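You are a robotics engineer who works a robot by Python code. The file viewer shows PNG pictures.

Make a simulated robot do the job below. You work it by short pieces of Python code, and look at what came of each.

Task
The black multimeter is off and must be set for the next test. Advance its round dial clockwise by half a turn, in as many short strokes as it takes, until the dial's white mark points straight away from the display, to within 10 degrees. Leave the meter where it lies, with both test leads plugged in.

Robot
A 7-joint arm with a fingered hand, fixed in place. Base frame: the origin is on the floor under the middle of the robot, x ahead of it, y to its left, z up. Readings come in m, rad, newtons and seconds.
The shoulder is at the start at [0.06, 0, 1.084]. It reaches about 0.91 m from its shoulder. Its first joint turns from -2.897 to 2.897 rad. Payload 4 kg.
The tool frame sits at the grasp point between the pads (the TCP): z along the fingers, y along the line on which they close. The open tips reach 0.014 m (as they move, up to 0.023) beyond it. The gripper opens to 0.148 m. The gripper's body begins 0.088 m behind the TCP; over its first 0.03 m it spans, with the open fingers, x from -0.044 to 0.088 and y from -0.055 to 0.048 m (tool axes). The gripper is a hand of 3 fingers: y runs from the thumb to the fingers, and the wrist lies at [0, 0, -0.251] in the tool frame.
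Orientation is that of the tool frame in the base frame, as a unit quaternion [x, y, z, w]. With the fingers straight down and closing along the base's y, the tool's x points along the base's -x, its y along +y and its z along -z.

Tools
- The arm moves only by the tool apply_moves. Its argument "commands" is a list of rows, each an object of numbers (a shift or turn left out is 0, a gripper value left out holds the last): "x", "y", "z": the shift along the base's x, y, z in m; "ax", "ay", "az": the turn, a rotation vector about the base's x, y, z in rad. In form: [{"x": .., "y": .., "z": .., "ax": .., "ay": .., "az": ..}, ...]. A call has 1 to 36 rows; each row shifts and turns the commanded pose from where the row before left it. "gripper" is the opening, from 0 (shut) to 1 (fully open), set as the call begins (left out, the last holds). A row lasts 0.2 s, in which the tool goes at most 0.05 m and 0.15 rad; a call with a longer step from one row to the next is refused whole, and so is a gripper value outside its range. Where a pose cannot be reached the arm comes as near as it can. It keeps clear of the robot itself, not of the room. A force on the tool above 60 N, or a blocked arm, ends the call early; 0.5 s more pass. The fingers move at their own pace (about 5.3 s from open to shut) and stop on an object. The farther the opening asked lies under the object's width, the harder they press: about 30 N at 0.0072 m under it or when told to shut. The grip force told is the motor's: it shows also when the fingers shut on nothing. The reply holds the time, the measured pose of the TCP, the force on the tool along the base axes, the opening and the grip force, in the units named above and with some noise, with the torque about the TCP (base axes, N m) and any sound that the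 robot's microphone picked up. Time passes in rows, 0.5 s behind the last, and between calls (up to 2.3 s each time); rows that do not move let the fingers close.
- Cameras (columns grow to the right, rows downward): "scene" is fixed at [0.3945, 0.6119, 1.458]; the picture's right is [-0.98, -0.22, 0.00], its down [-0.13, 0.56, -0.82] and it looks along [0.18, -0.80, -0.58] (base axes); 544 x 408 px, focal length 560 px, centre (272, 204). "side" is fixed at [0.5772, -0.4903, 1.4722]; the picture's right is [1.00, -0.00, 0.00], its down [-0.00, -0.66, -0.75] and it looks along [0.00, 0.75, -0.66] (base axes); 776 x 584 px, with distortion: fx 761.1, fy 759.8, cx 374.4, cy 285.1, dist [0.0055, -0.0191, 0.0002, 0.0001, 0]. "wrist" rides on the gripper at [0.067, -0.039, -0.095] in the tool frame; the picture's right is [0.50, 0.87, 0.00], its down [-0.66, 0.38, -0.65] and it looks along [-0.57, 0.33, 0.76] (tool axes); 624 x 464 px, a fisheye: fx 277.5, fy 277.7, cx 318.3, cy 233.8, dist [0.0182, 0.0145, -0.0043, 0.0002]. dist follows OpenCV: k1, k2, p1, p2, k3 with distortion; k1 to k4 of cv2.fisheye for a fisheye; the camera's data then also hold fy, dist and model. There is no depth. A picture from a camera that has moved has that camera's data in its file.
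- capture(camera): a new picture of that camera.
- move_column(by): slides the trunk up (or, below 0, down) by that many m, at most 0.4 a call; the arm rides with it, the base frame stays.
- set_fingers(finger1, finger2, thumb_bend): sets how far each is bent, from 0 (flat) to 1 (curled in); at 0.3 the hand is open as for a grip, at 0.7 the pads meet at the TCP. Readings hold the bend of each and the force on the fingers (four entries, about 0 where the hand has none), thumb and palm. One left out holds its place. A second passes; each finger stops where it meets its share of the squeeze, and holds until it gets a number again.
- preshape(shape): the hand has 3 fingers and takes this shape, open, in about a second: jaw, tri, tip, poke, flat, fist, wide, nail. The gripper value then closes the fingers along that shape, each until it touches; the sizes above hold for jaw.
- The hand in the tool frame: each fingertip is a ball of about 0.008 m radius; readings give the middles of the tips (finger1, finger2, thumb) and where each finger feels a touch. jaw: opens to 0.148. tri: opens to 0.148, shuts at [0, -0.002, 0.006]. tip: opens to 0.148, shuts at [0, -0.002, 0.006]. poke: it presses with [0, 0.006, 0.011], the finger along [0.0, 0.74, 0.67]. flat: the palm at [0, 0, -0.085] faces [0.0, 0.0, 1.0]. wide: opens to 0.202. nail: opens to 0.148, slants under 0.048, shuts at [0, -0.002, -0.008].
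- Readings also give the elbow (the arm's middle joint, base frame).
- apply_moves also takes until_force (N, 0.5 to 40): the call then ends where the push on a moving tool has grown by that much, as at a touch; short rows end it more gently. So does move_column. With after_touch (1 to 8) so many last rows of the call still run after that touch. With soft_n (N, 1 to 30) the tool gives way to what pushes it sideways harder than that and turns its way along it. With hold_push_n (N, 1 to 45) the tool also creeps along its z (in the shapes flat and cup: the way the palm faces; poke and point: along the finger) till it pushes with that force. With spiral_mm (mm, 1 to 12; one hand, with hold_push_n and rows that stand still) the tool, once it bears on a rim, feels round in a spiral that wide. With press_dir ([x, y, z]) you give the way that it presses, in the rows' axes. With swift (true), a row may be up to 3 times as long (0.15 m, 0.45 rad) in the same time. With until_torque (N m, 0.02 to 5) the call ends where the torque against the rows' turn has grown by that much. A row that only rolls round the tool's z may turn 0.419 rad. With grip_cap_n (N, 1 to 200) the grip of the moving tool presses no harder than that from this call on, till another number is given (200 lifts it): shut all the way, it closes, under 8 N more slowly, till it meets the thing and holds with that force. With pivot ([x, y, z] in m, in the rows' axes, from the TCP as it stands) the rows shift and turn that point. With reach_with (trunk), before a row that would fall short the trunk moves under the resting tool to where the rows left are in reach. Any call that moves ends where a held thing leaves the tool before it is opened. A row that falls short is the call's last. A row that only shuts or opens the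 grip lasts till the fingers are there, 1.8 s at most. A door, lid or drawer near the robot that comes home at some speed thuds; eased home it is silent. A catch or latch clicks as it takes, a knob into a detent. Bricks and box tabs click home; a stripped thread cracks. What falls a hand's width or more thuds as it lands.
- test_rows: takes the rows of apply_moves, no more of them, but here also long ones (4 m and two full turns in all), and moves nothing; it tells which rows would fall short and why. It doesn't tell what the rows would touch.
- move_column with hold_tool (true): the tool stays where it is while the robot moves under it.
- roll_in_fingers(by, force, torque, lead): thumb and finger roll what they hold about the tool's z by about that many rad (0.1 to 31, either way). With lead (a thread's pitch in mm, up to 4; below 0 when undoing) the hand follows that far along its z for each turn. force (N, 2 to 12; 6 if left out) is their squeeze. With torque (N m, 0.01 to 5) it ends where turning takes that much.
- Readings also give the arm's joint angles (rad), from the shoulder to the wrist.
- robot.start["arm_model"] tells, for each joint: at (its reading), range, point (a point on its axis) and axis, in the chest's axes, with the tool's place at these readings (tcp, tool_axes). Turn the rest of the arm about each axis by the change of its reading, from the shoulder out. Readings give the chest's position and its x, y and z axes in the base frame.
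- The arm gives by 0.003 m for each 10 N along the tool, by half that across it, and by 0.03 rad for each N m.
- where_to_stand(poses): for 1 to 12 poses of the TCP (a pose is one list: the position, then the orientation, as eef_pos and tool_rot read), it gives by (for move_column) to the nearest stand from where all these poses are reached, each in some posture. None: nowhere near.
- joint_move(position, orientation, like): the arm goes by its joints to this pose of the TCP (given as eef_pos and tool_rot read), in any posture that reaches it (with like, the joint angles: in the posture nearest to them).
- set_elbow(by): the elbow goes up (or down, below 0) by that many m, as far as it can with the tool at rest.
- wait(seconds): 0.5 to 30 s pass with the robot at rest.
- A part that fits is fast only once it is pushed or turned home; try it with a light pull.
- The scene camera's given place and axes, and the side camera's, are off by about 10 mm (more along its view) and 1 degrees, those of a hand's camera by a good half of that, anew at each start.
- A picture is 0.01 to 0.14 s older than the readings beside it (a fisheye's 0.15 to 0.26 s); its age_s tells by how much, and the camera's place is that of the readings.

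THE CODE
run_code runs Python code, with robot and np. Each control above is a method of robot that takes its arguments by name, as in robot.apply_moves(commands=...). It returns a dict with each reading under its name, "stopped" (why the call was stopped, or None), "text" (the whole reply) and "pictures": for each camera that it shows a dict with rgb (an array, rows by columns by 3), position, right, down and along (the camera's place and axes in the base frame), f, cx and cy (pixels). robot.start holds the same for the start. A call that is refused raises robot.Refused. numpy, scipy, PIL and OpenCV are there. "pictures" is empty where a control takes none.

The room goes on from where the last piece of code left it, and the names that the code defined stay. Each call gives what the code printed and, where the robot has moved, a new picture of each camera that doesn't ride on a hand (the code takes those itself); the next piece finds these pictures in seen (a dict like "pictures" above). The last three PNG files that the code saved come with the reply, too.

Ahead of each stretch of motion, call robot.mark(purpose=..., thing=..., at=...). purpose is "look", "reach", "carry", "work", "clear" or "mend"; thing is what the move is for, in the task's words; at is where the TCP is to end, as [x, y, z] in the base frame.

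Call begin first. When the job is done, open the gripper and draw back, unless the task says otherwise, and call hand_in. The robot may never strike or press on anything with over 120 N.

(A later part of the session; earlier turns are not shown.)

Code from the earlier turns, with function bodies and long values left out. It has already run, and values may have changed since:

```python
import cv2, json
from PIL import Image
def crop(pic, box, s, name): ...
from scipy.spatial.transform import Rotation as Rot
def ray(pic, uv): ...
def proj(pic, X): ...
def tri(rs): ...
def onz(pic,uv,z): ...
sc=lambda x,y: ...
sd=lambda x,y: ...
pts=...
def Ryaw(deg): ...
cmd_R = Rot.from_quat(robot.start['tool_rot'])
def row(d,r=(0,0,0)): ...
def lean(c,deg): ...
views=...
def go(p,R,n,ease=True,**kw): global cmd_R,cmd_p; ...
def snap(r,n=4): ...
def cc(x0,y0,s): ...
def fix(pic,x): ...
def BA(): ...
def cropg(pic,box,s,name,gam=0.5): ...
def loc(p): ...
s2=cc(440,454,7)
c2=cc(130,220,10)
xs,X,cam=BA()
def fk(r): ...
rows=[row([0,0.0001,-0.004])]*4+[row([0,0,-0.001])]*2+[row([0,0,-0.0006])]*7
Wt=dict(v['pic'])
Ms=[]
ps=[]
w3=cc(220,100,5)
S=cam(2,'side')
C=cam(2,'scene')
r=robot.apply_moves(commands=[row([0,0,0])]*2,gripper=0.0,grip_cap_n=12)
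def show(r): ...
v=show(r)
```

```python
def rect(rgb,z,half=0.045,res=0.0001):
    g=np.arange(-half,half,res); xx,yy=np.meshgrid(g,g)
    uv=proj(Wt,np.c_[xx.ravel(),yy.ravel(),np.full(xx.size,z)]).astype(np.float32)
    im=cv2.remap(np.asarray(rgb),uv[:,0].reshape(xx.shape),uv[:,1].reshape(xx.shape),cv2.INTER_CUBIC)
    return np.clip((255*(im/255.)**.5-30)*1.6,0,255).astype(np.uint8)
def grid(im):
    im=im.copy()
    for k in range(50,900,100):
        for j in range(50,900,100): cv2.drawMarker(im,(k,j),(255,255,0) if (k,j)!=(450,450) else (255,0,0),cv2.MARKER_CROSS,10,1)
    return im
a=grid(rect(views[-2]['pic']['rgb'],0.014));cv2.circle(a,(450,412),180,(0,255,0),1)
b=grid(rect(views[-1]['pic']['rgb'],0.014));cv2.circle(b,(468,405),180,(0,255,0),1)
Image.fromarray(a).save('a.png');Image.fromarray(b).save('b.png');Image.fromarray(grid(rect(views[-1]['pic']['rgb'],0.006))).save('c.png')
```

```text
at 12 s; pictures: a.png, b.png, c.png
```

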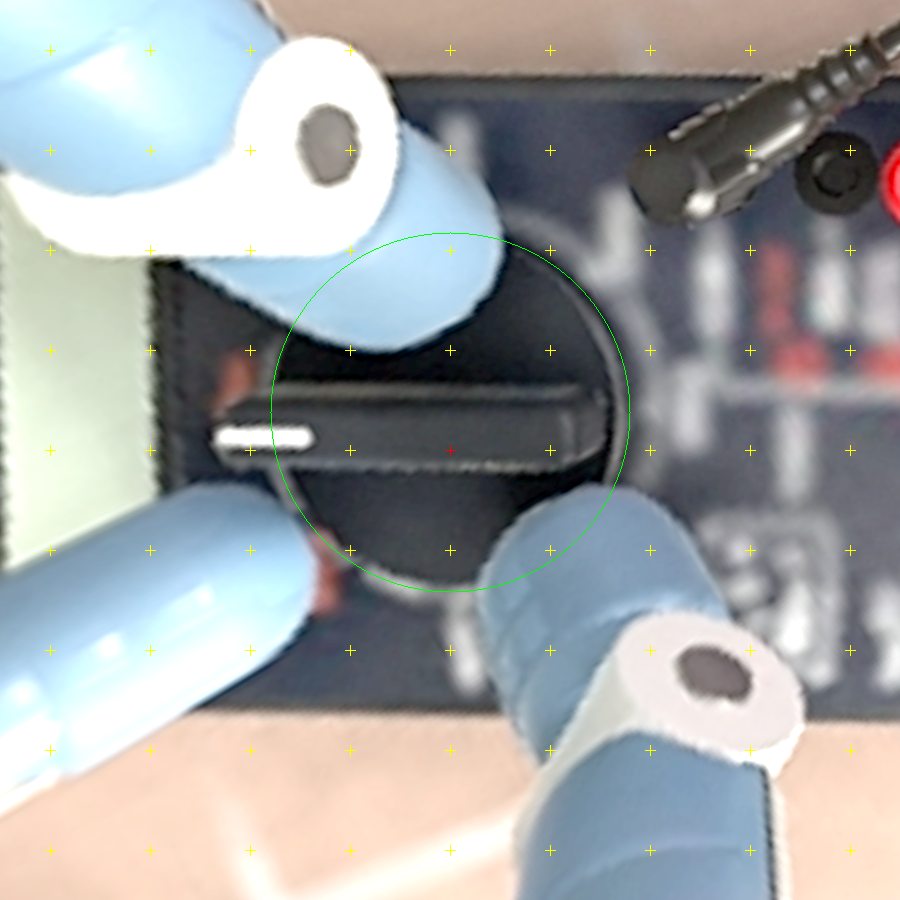

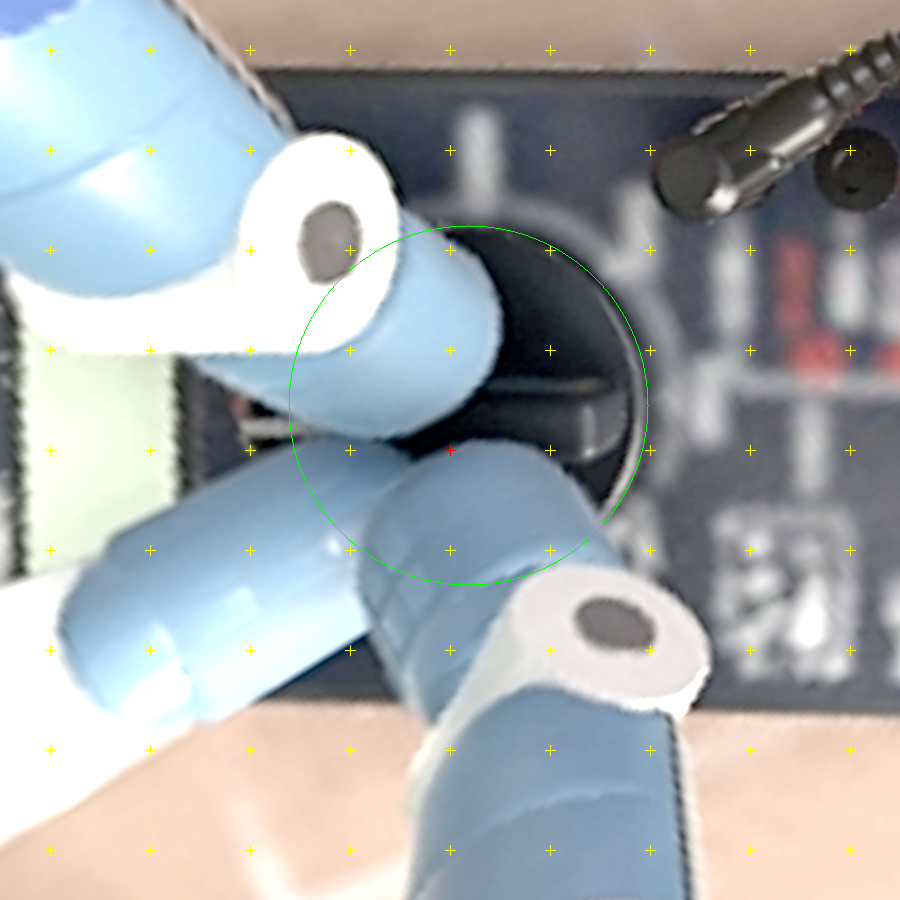

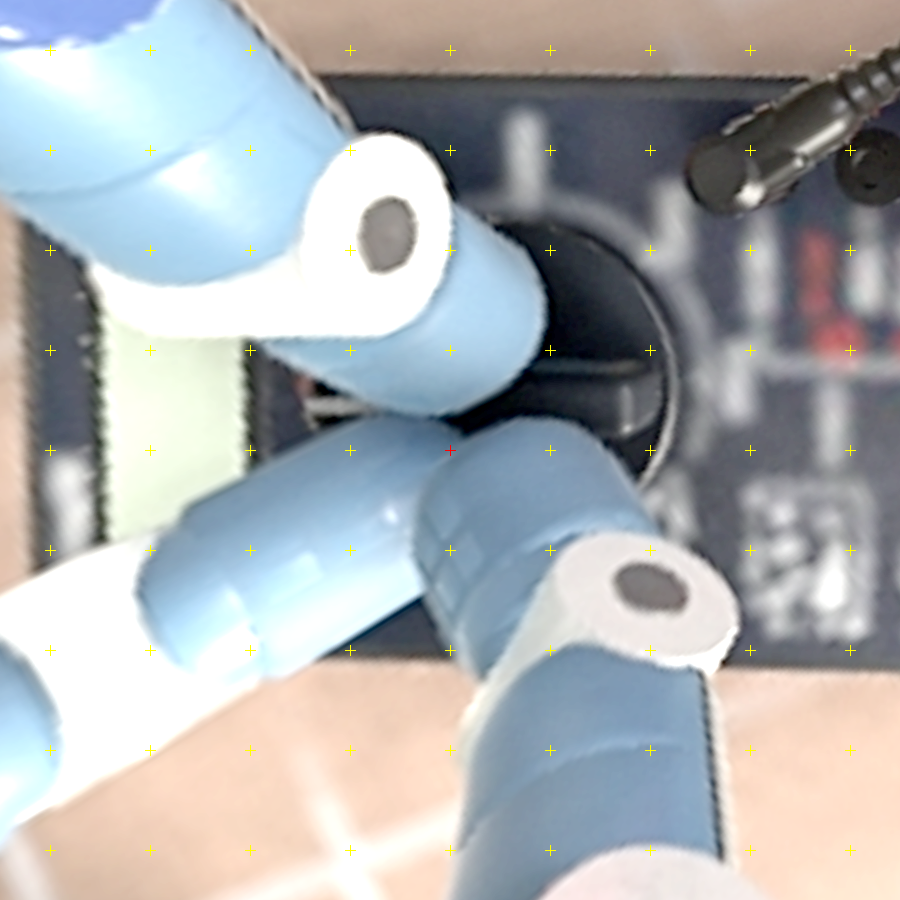

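```python
Rg=cmd_R; zt=Rg.apply([0,0,1]); piv_t=np.array([0.001,-0.0043,0.007]); turned=0.0
pc=np.array([0.7205,-0.0668,0.781])+Rg.apply(piv_t)
end=pc-(Rot.from_rotvec(zt*np.pi)*Rg).apply(piv_t)
robot.mark(purpose='work',thing="multimeter's dial",at=end.tolist())
def turn(steps,**kw):
    global turned
    Rn=Rot.from_rotvec(zt*turned)*Rg
    r=robot.apply_moves(commands=[row([0,0,0],zt*s) for s in steps],pivot=Rn.apply(piv_t).tolist(),**kw)
    turned+=sum(steps);print(r['text'])
    print('turned',np.degrees(turned),np.degrees((Rot.from_quat(r['tool_rot'])*Rg.inv()).as_rotvec()@zt))
    return r
r=turn([0,0,0.04,0.08,0.1,0.1,0.1,0.1,0.07,0.038],hold_push_n=5)
v=show(r)
Image.fromarray(grid(rect(v['pic']['rgb'],0.006))).save('a.png')
```

```text
clock: 14.6
eef_pos: [0.7192, -0.0691, 0.7838]
tool_rot: [0.787, 0.616, 0.013, 0.013]
force: [-0.5, -0.3, 3.9]
torque: [-0.02, 0.04, 0.01]
width: 0.0087
grasp_force: 6.1
shape: jaw
bend: [0.7, 0.71, 0.68]
finger forces: [0.0, 7.9, 0.1, 0.0, 5.1, 0.0]
fingertips: [[0.0085, 0.0048, 0.004], [-0.004, 0.0054, 0.0043], [-0.0002, -0.0123, 0.0059]]
touch: [-, [-0.0019, 0.0023, 0.0071], [0.0003, -0.007, 0.0079]]
joint angles: [0.021, 1.442, -0.305, 0.513, 0.321, 1.173, 0.063]
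elbow: [0.3946, -0.0174, 1.0926]
joints allow a turn about the tool's z of: [2.967, -3.142]
trunk travel left (down, up): [-0.519, 0.071]
chest position: [-0.001, -0.0056, 1.1057]
chest axes: [[1.0, 0.0001, 0.0003], [-0.0001, 1.0, 0.0051], [-0.0003, -0.0051, 1.0]]
turned 35.9817495342157 35.85409130875864
at 15 s; pictures: scene, side, b.png, c.png, a.png
```

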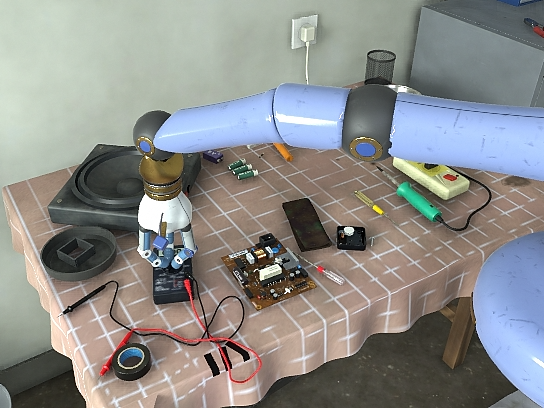

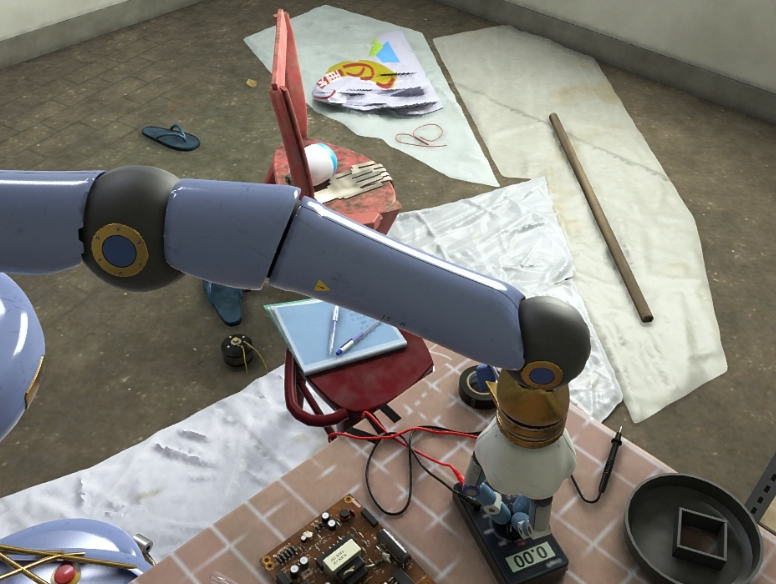

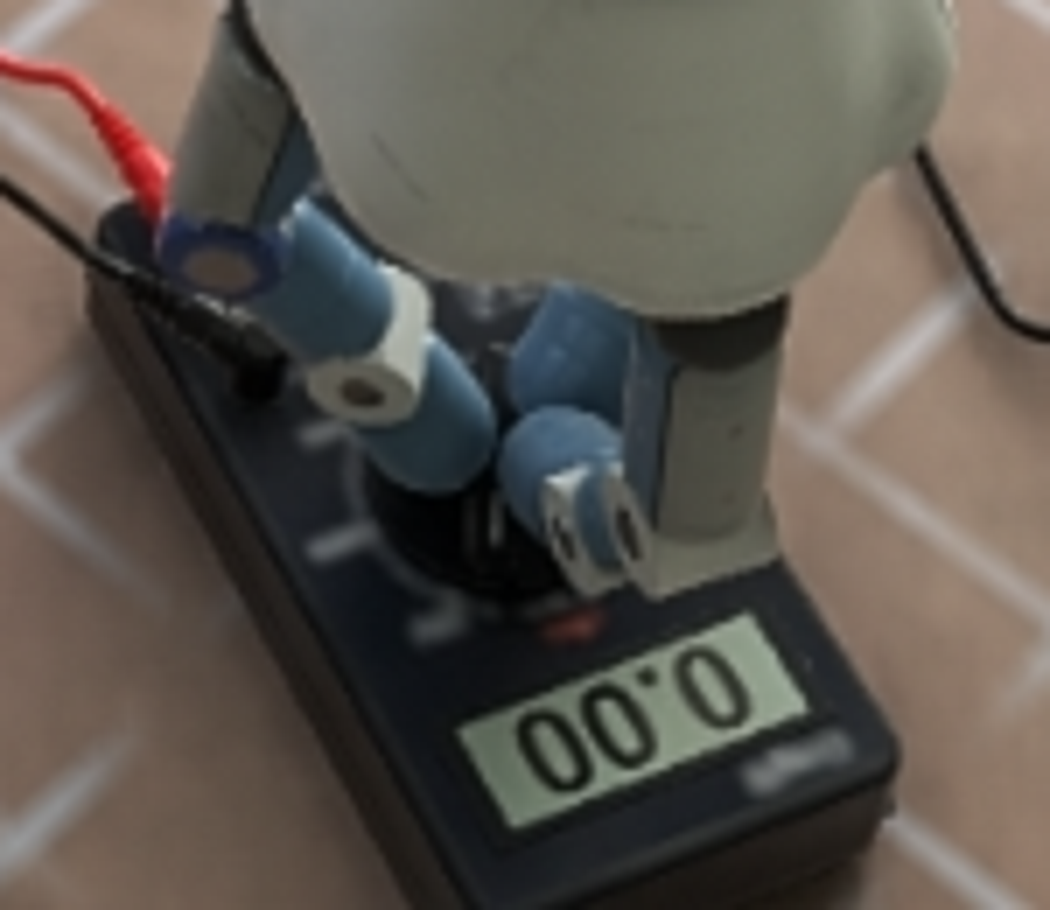

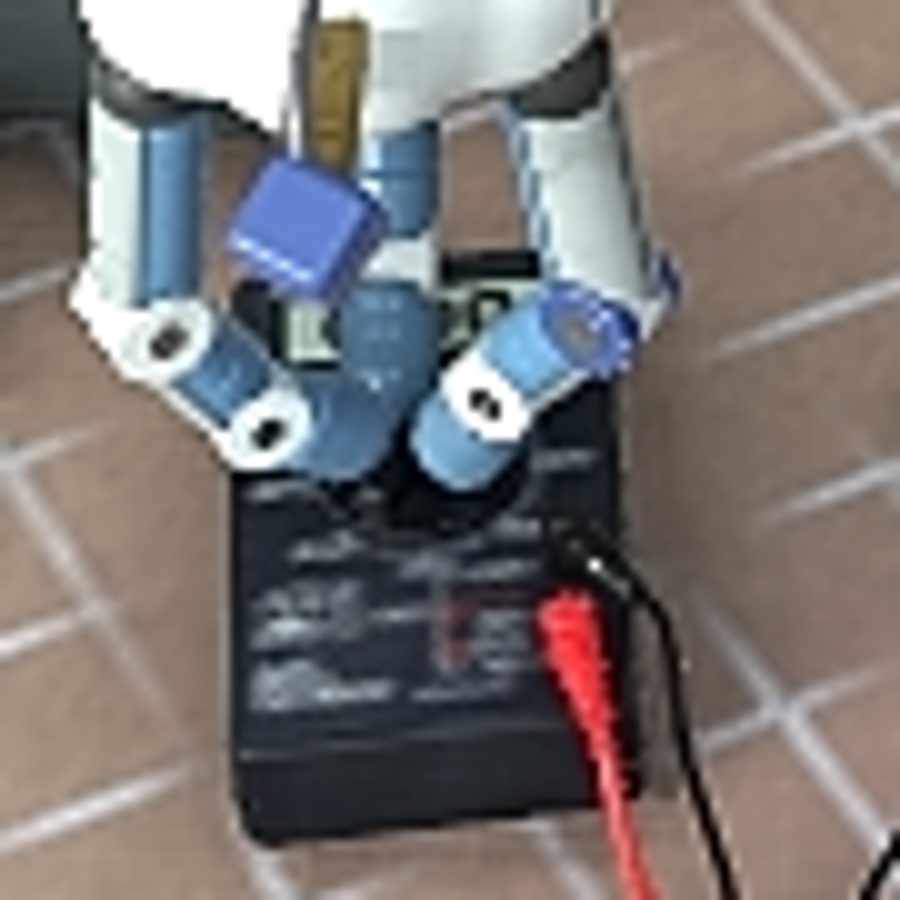

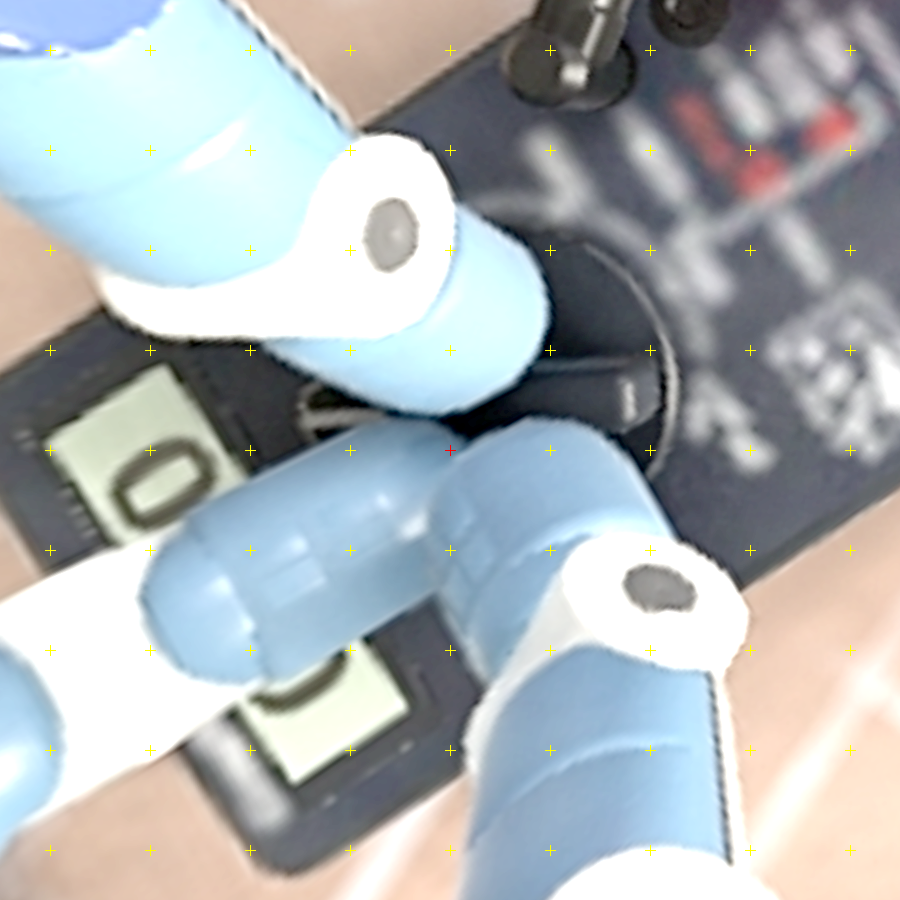

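```python
w_=np.array([.4,.8]+[1]*20+[.8,.5,.25]); w_=w_/w_.sum()*(np.pi-turned)
r=turn(w_.tolist(),hold_push_n=5)
v=show(r)
Image.fromarray(grid(rect(v['pic']['rgb'],0.006))).save('a.png')
```

```text
clock: 19.8
eef_pos: [0.7123, -0.0678, 0.7827]
tool_rot: [0.831, -0.556, 0.02, -0.01]
force: [1.6, -0.3, 4.9]
torque: [0.02, -0.05, -0.05]
width: 0.0086
grasp_force: 4.5
shape: jaw
bend: [0.69, 0.72, 0.68]
finger forces: [0.0, 7.4, 0.1, 0.1, 5.4, 0.0]
fingertips: [[0.0098, 0.0053, 0.0037], [-0.0019, 0.0046, 0.004], [-0.0002, -0.0123, 0.0059]]
touch: [-, [0.0003, 0.0025, 0.0071], [0.0004, -0.0073, 0.0083]]
joint angles: [-0.082, 1.408, -0.578, 0.665, 0.627, 1.131, 2.456]
elbow: [0.3995, 0.0058, 1.1082]
joints allow a turn about the tool's z of: [0.524, -5.76]
trunk travel left (down, up): [-0.519, 0.071]
chest position: [-0.0008, -0.0055, 1.1057]
chest axes: [[1.0, 0.0001, 0.0001], [-0.0001, 1.0, 0.0049], [-0.0001, -0.0049, 1.0]]
heard: click, click, click
turned 180.00000000000003 179.52653207183528
at 20 s; pictures: scene, side, b.png, c.png, a.png
```

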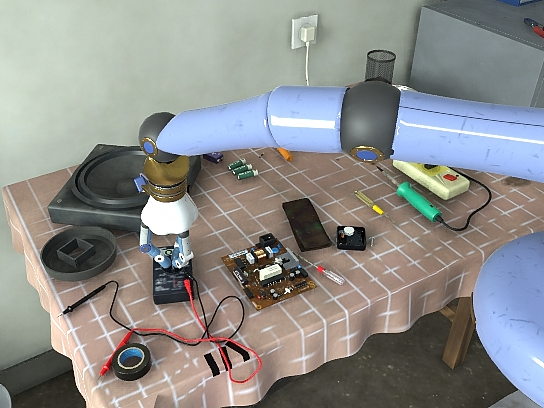

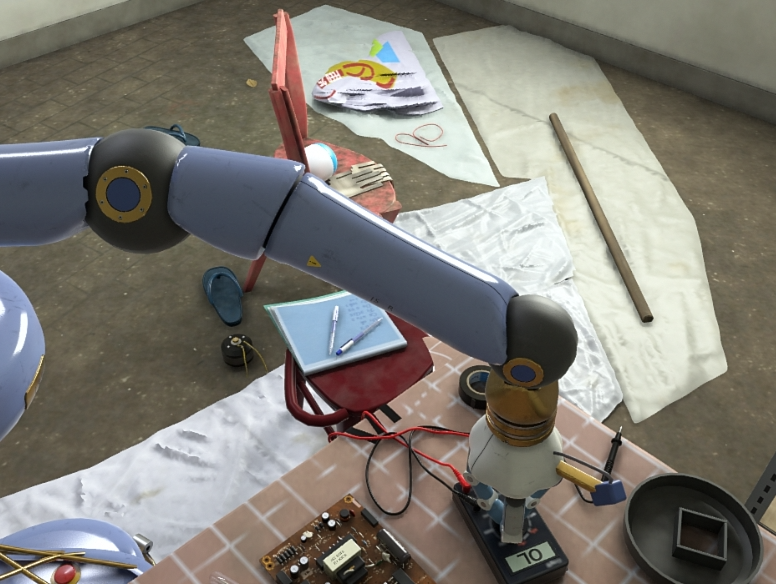

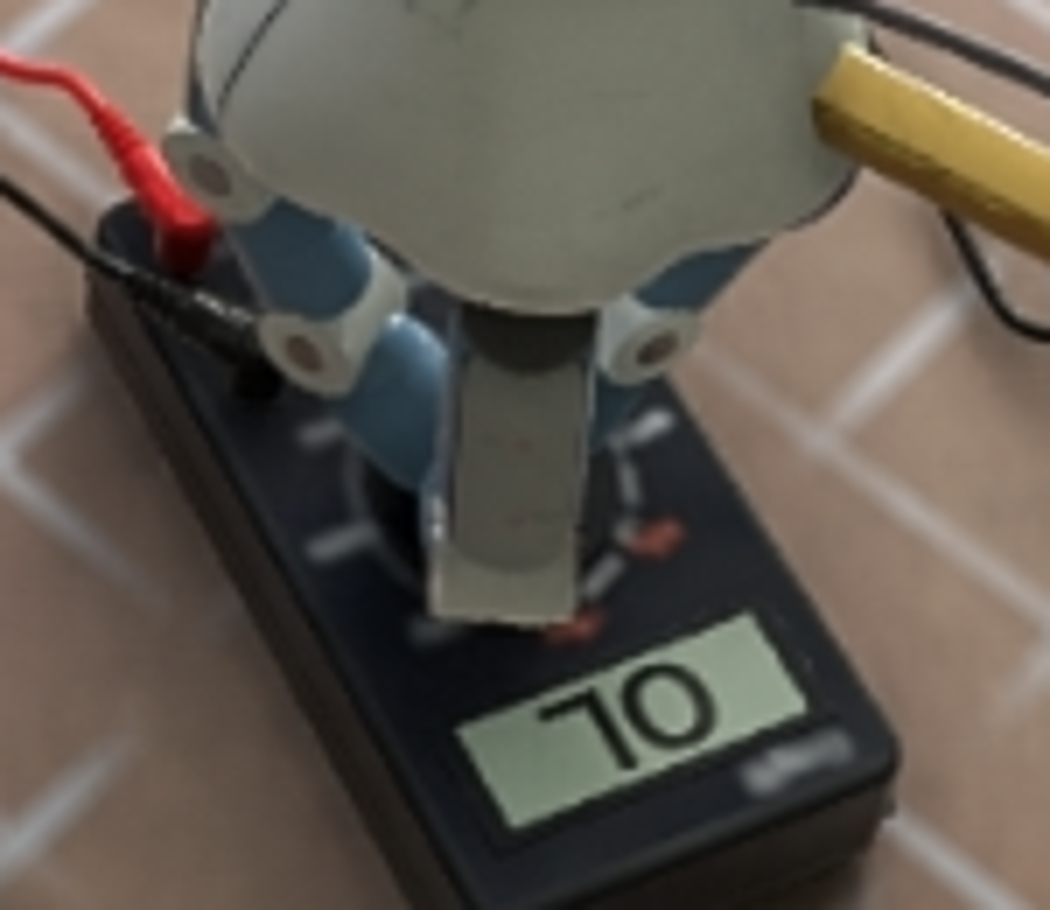

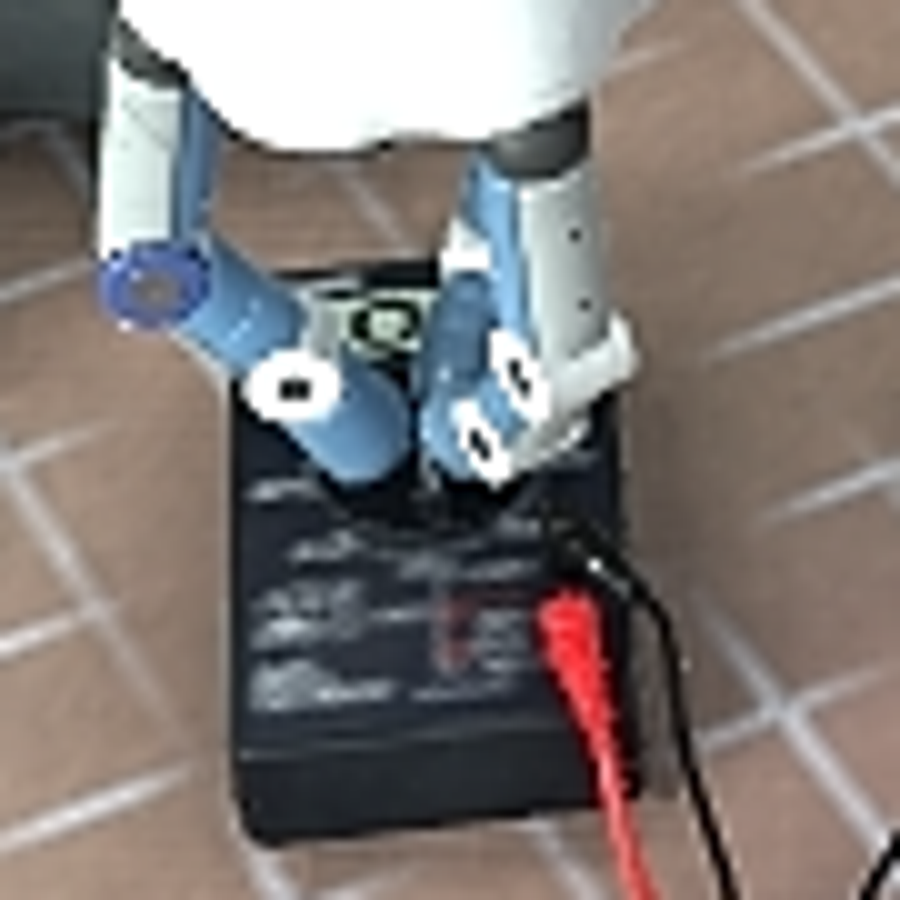

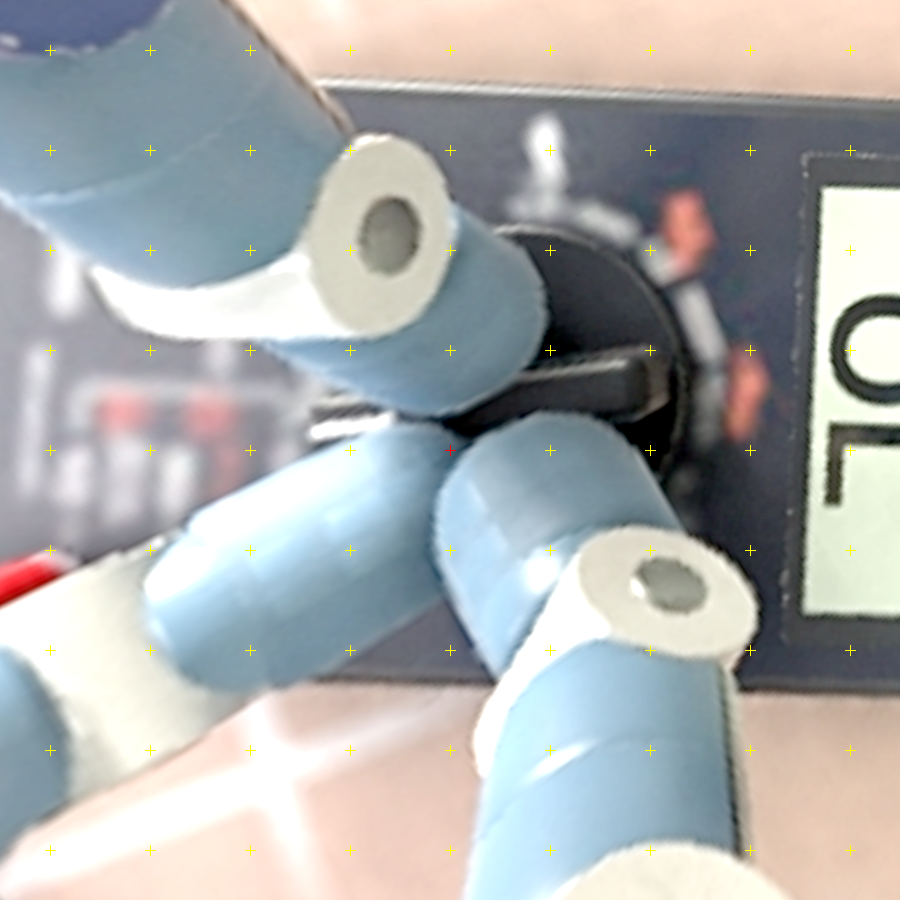

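```python
r=turn([0.04,0.05,0.045,0.025],hold_push_n=5)
v=show(r)
Image.fromarray(grid(rect(v['pic']['rgb'],0.006))).save('a.png')
```

```text
clock: 20.9
eef_pos: [0.7114, -0.0682, 0.7834]
tool_rot: [0.783, -0.622, 0.019, -0.014]
force: [2.5, -1.3, 5.6]
torque: [0.01, -0.03, 0.02]
width: 0.0088
grasp_force: 4.8
shape: jaw
bend: [0.69, 0.72, 0.67]
finger forces: [0.1, 8.0, 0.1, 0.1, 6.4, 0.1]
fingertips: [[0.0095, 0.004, 0.0043], [-0.0019, 0.0046, 0.004], [-0.0002, -0.0123, 0.0059]]
touch: [-, [0.0, 0.002, 0.0073], [0.0015, -0.007, 0.0071]]
joint angles: [-0.087, 1.408, -0.593, 0.674, 0.649, 1.129, 2.609]
elbow: [0.4003, 0.0069, 1.1062]
joints allow a turn about the tool's z of: [0.349, -5.934]
trunk travel left (down, up): [-0.519, 0.071]
chest position: [-0.001, -0.0055, 1.1057]
chest axes: [[1.0, -0.0001, 0.0003], [0.0001, 1.0, 0.0049], [-0.0003, -0.0049, 1.0]]
heard: click
turned 189.1673247220932 -171.11271563837585
at 21 s; pictures: scene, side, b.png, c.png, a.png
```

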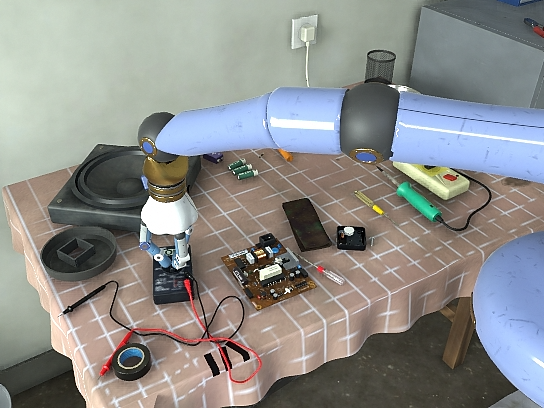

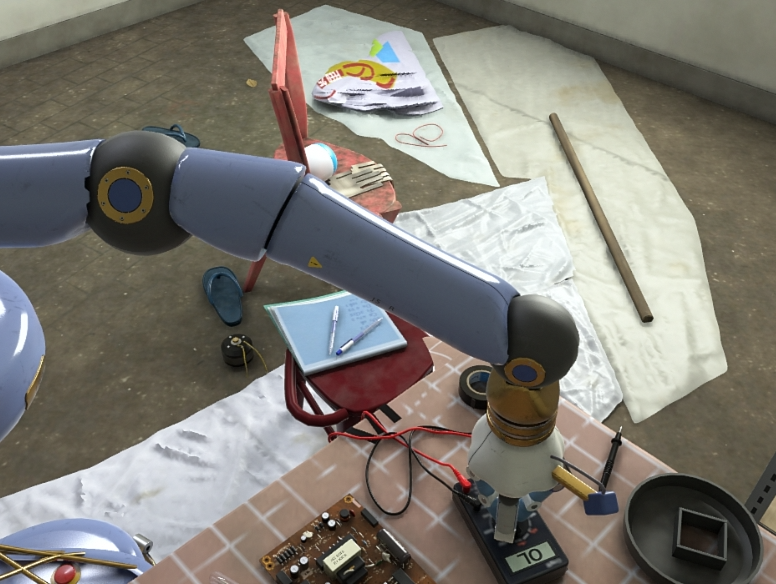

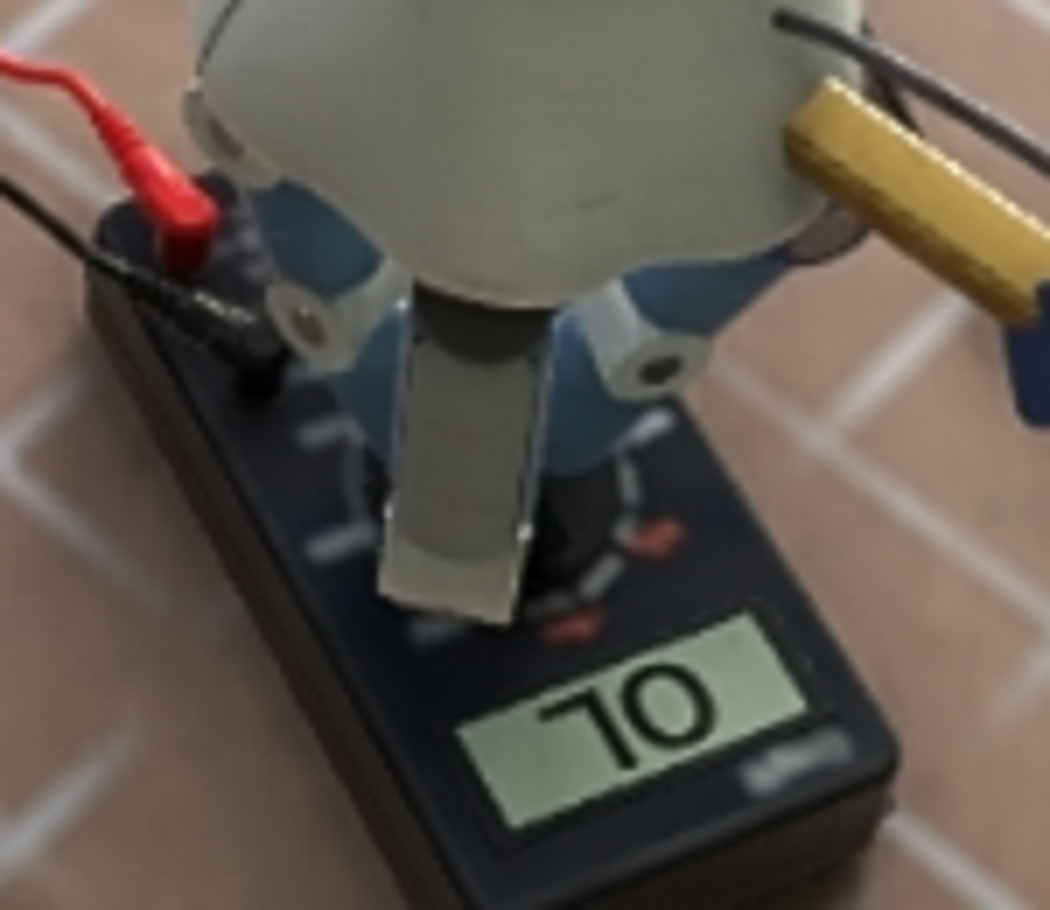

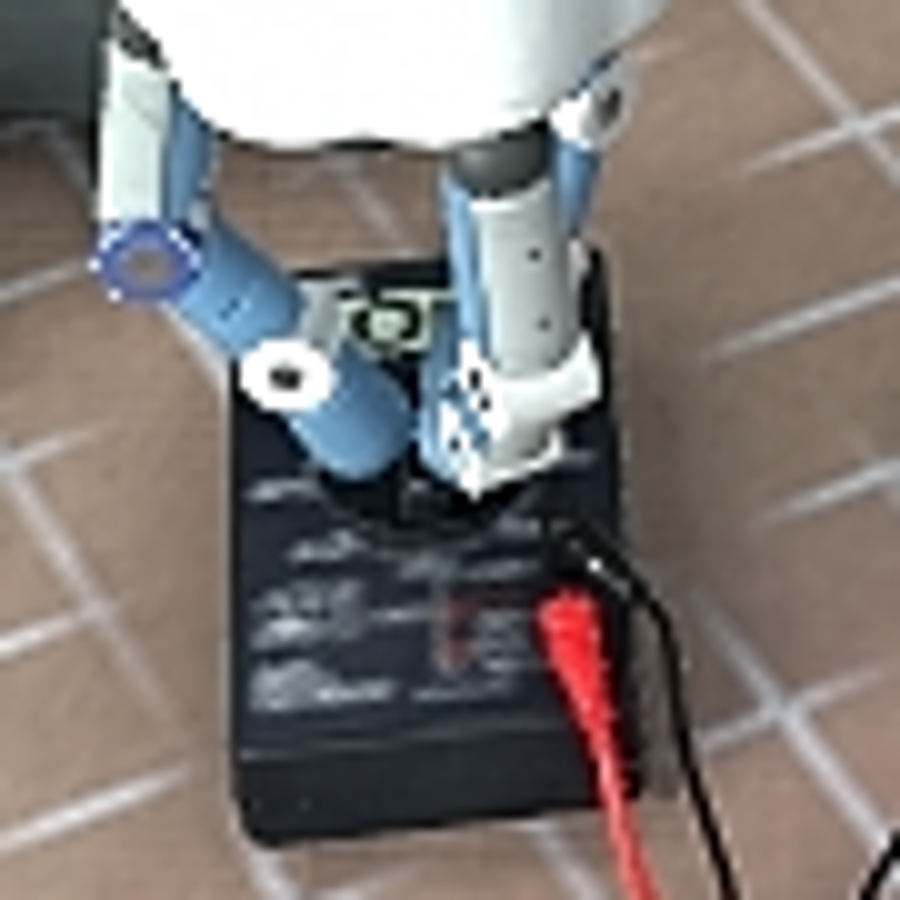

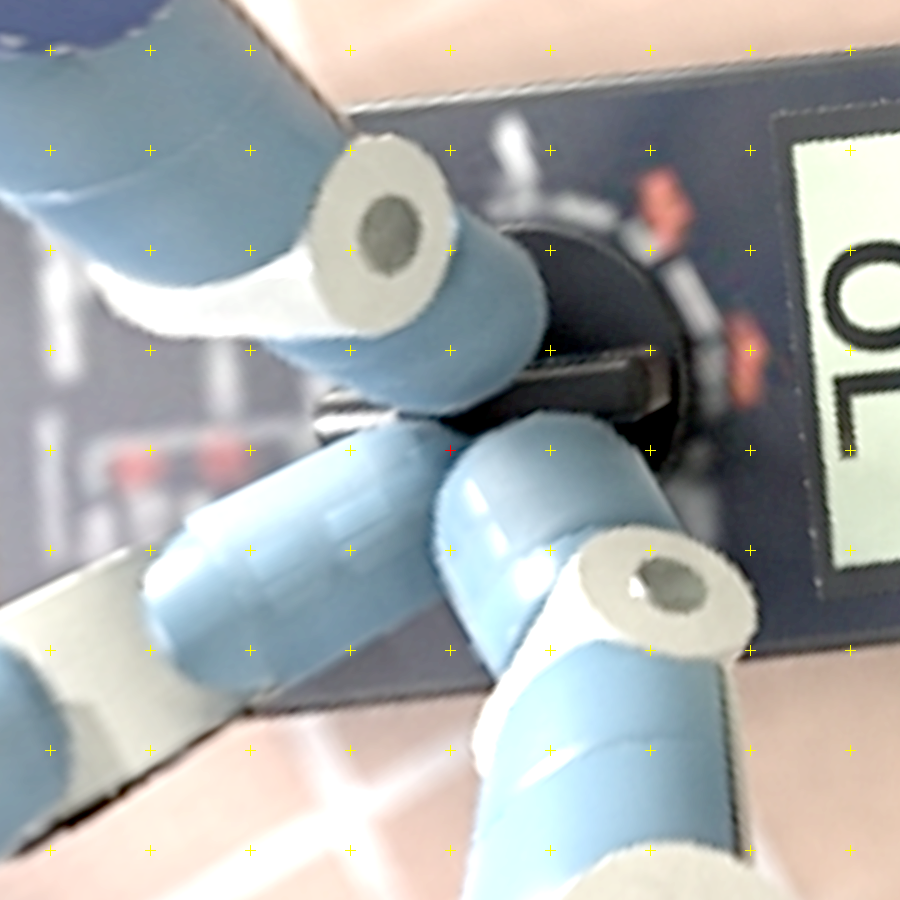

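```python
robot.mark(purpose='clear',thing="multimeter's dial",at=[0.7114,-0.068,0.789])
r=robot.apply_moves(commands=[row([0,0,z]) for z in (0.0005,0.001,0.0015,0.003)],gripper=0.16)
print(r['text'])
v=show(r)
Image.fromarray(grid(rect(v['pic']['rgb'],0.011))).save('a.png')
```

```text
clock: 22.9
eef_pos: [0.7115, -0.0656, 0.7871]
tool_rot: [0.783, -0.622, 0.018, -0.014]
force: [-0.1, 0.4, -0.2]
torque: [-0.01, 0.01, -0.03]
width: 0.0236
grasp_force: 0.0
shape: jaw
bend: [0.64, 0.63, 0.64]
finger forces: [0.1, 0.0, 0.1, 0.1, 0.0, 0.0]
fingertips: [[0.0169, 0.0094, 0.0063], [-0.0163, 0.0099, 0.0057], [0.0003, -0.02, 0.006]]
joint angles: [-0.089, 1.4, -0.593, 0.679, 0.648, 1.136, 2.609]
elbow: [0.3973, 0.0088, 1.1107]
joints allow a turn about the tool's z of: [0.349, -5.934]
trunk travel left (down, up): [-0.519, 0.071]
chest position: [-0.0006, -0.0054, 1.1057]
chest axes: [[1.0, 0.0, 0.0], [0.0, 1.0, 0.0049], [0.0, -0.0049, 1.0]]
at 23 s; pictures: scene, side, b.png, c.png, a.png
```

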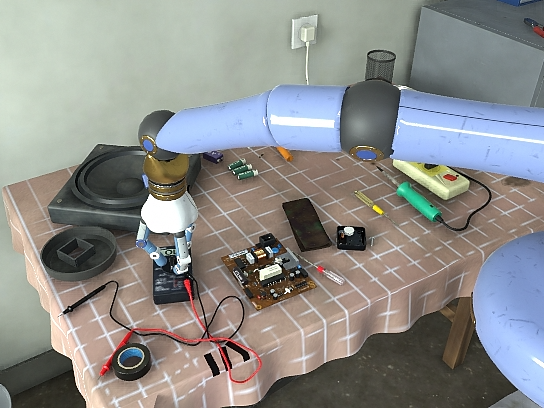

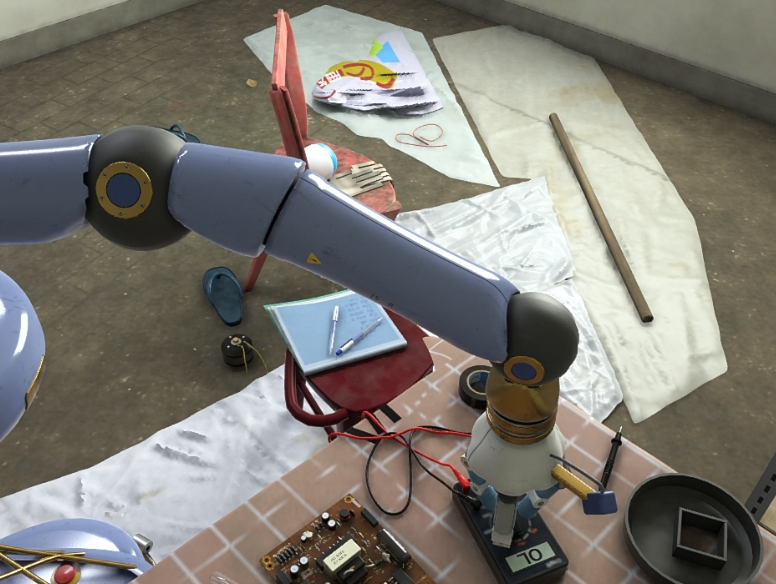

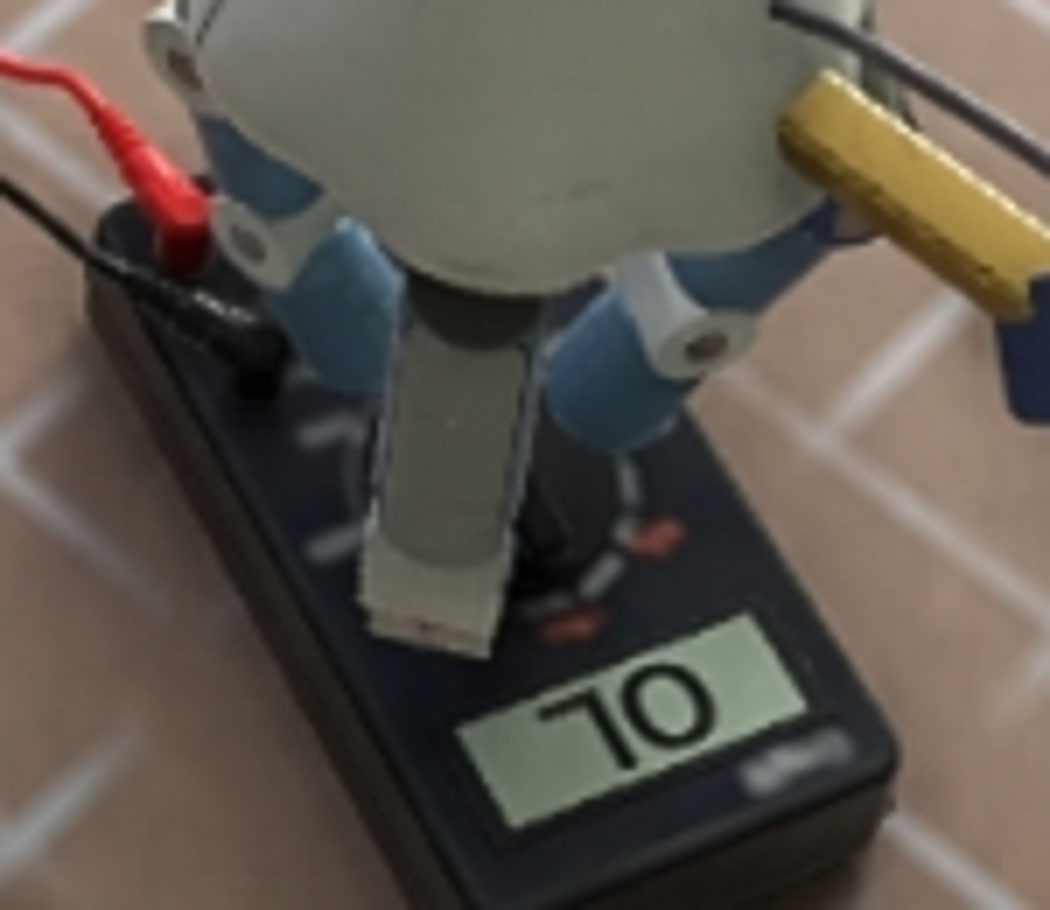

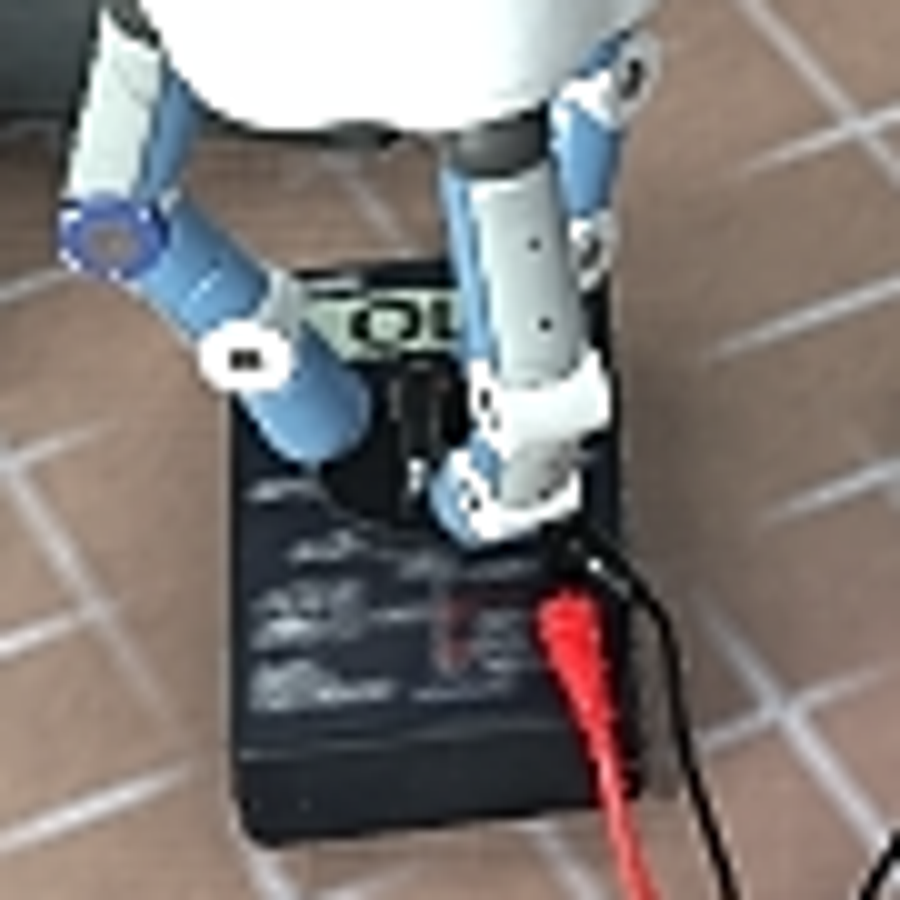

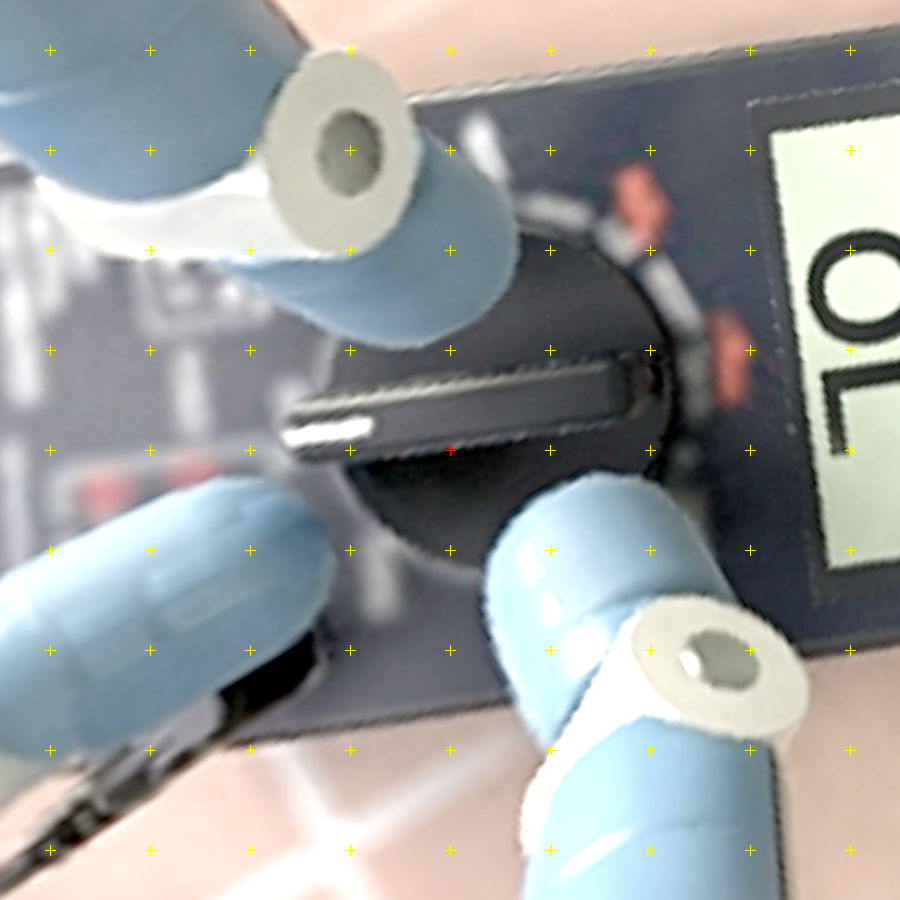

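```python
robot.mark(purpose='clear',thing="multimeter's dial",at=[0.61,-0.03,0.97])
r=robot.apply_moves(commands=[row([0,0,z]) for z in (0.005,0.01,0.01)])
cmd_p=np.array(r['eef_pos']);cmd_R=Rot.from_quat(r['tool_rot'])
r=go([0.61,-0.03,0.97],cmd_R,16,gripper=1.0)
v=show(r)
crop(v['pic'],(0,0,624,464),2,'a.png')
```

```text
clock: 27.5
eef_pos: [0.6107, -0.0306, 0.9707]
tool_rot: [0.783, -0.622, 0.019, -0.013]
force: [0.8, -0.6, -0.7]
torque: [0.01, 0.01, 0.0]
width: 0.1477
grasp_force: 0.2
shape: jaw
bend: [0.3, 0.3, 0.3]
finger forces: [0.1, 0.0, 0.0, 0.0, 0.1, 0.0]
fingertips: [[0.0709, 0.0411, 0.0065], [-0.0711, 0.0409, 0.0063], [0.0005, -0.0832, 0.0064]]
joint angles: [-0.38, 0.78, -0.691, 1.4, 0.527, 1.101, 2.527]
elbow: [0.3075, 0.0748, 1.3019]
joints allow a turn about the tool's z of: [0.698, -6.283]
trunk travel left (down, up): [-0.519, 0.071]
chest position: [-0.0006, -0.0055, 1.1057]
chest axes: [[1.0, 0.0, 0.0], [0.0, 1.0, 0.0049], [0.0, -0.0049, 1.0]]
at 28 s; pictures: scene, side, b.png, c.png, a.png
```

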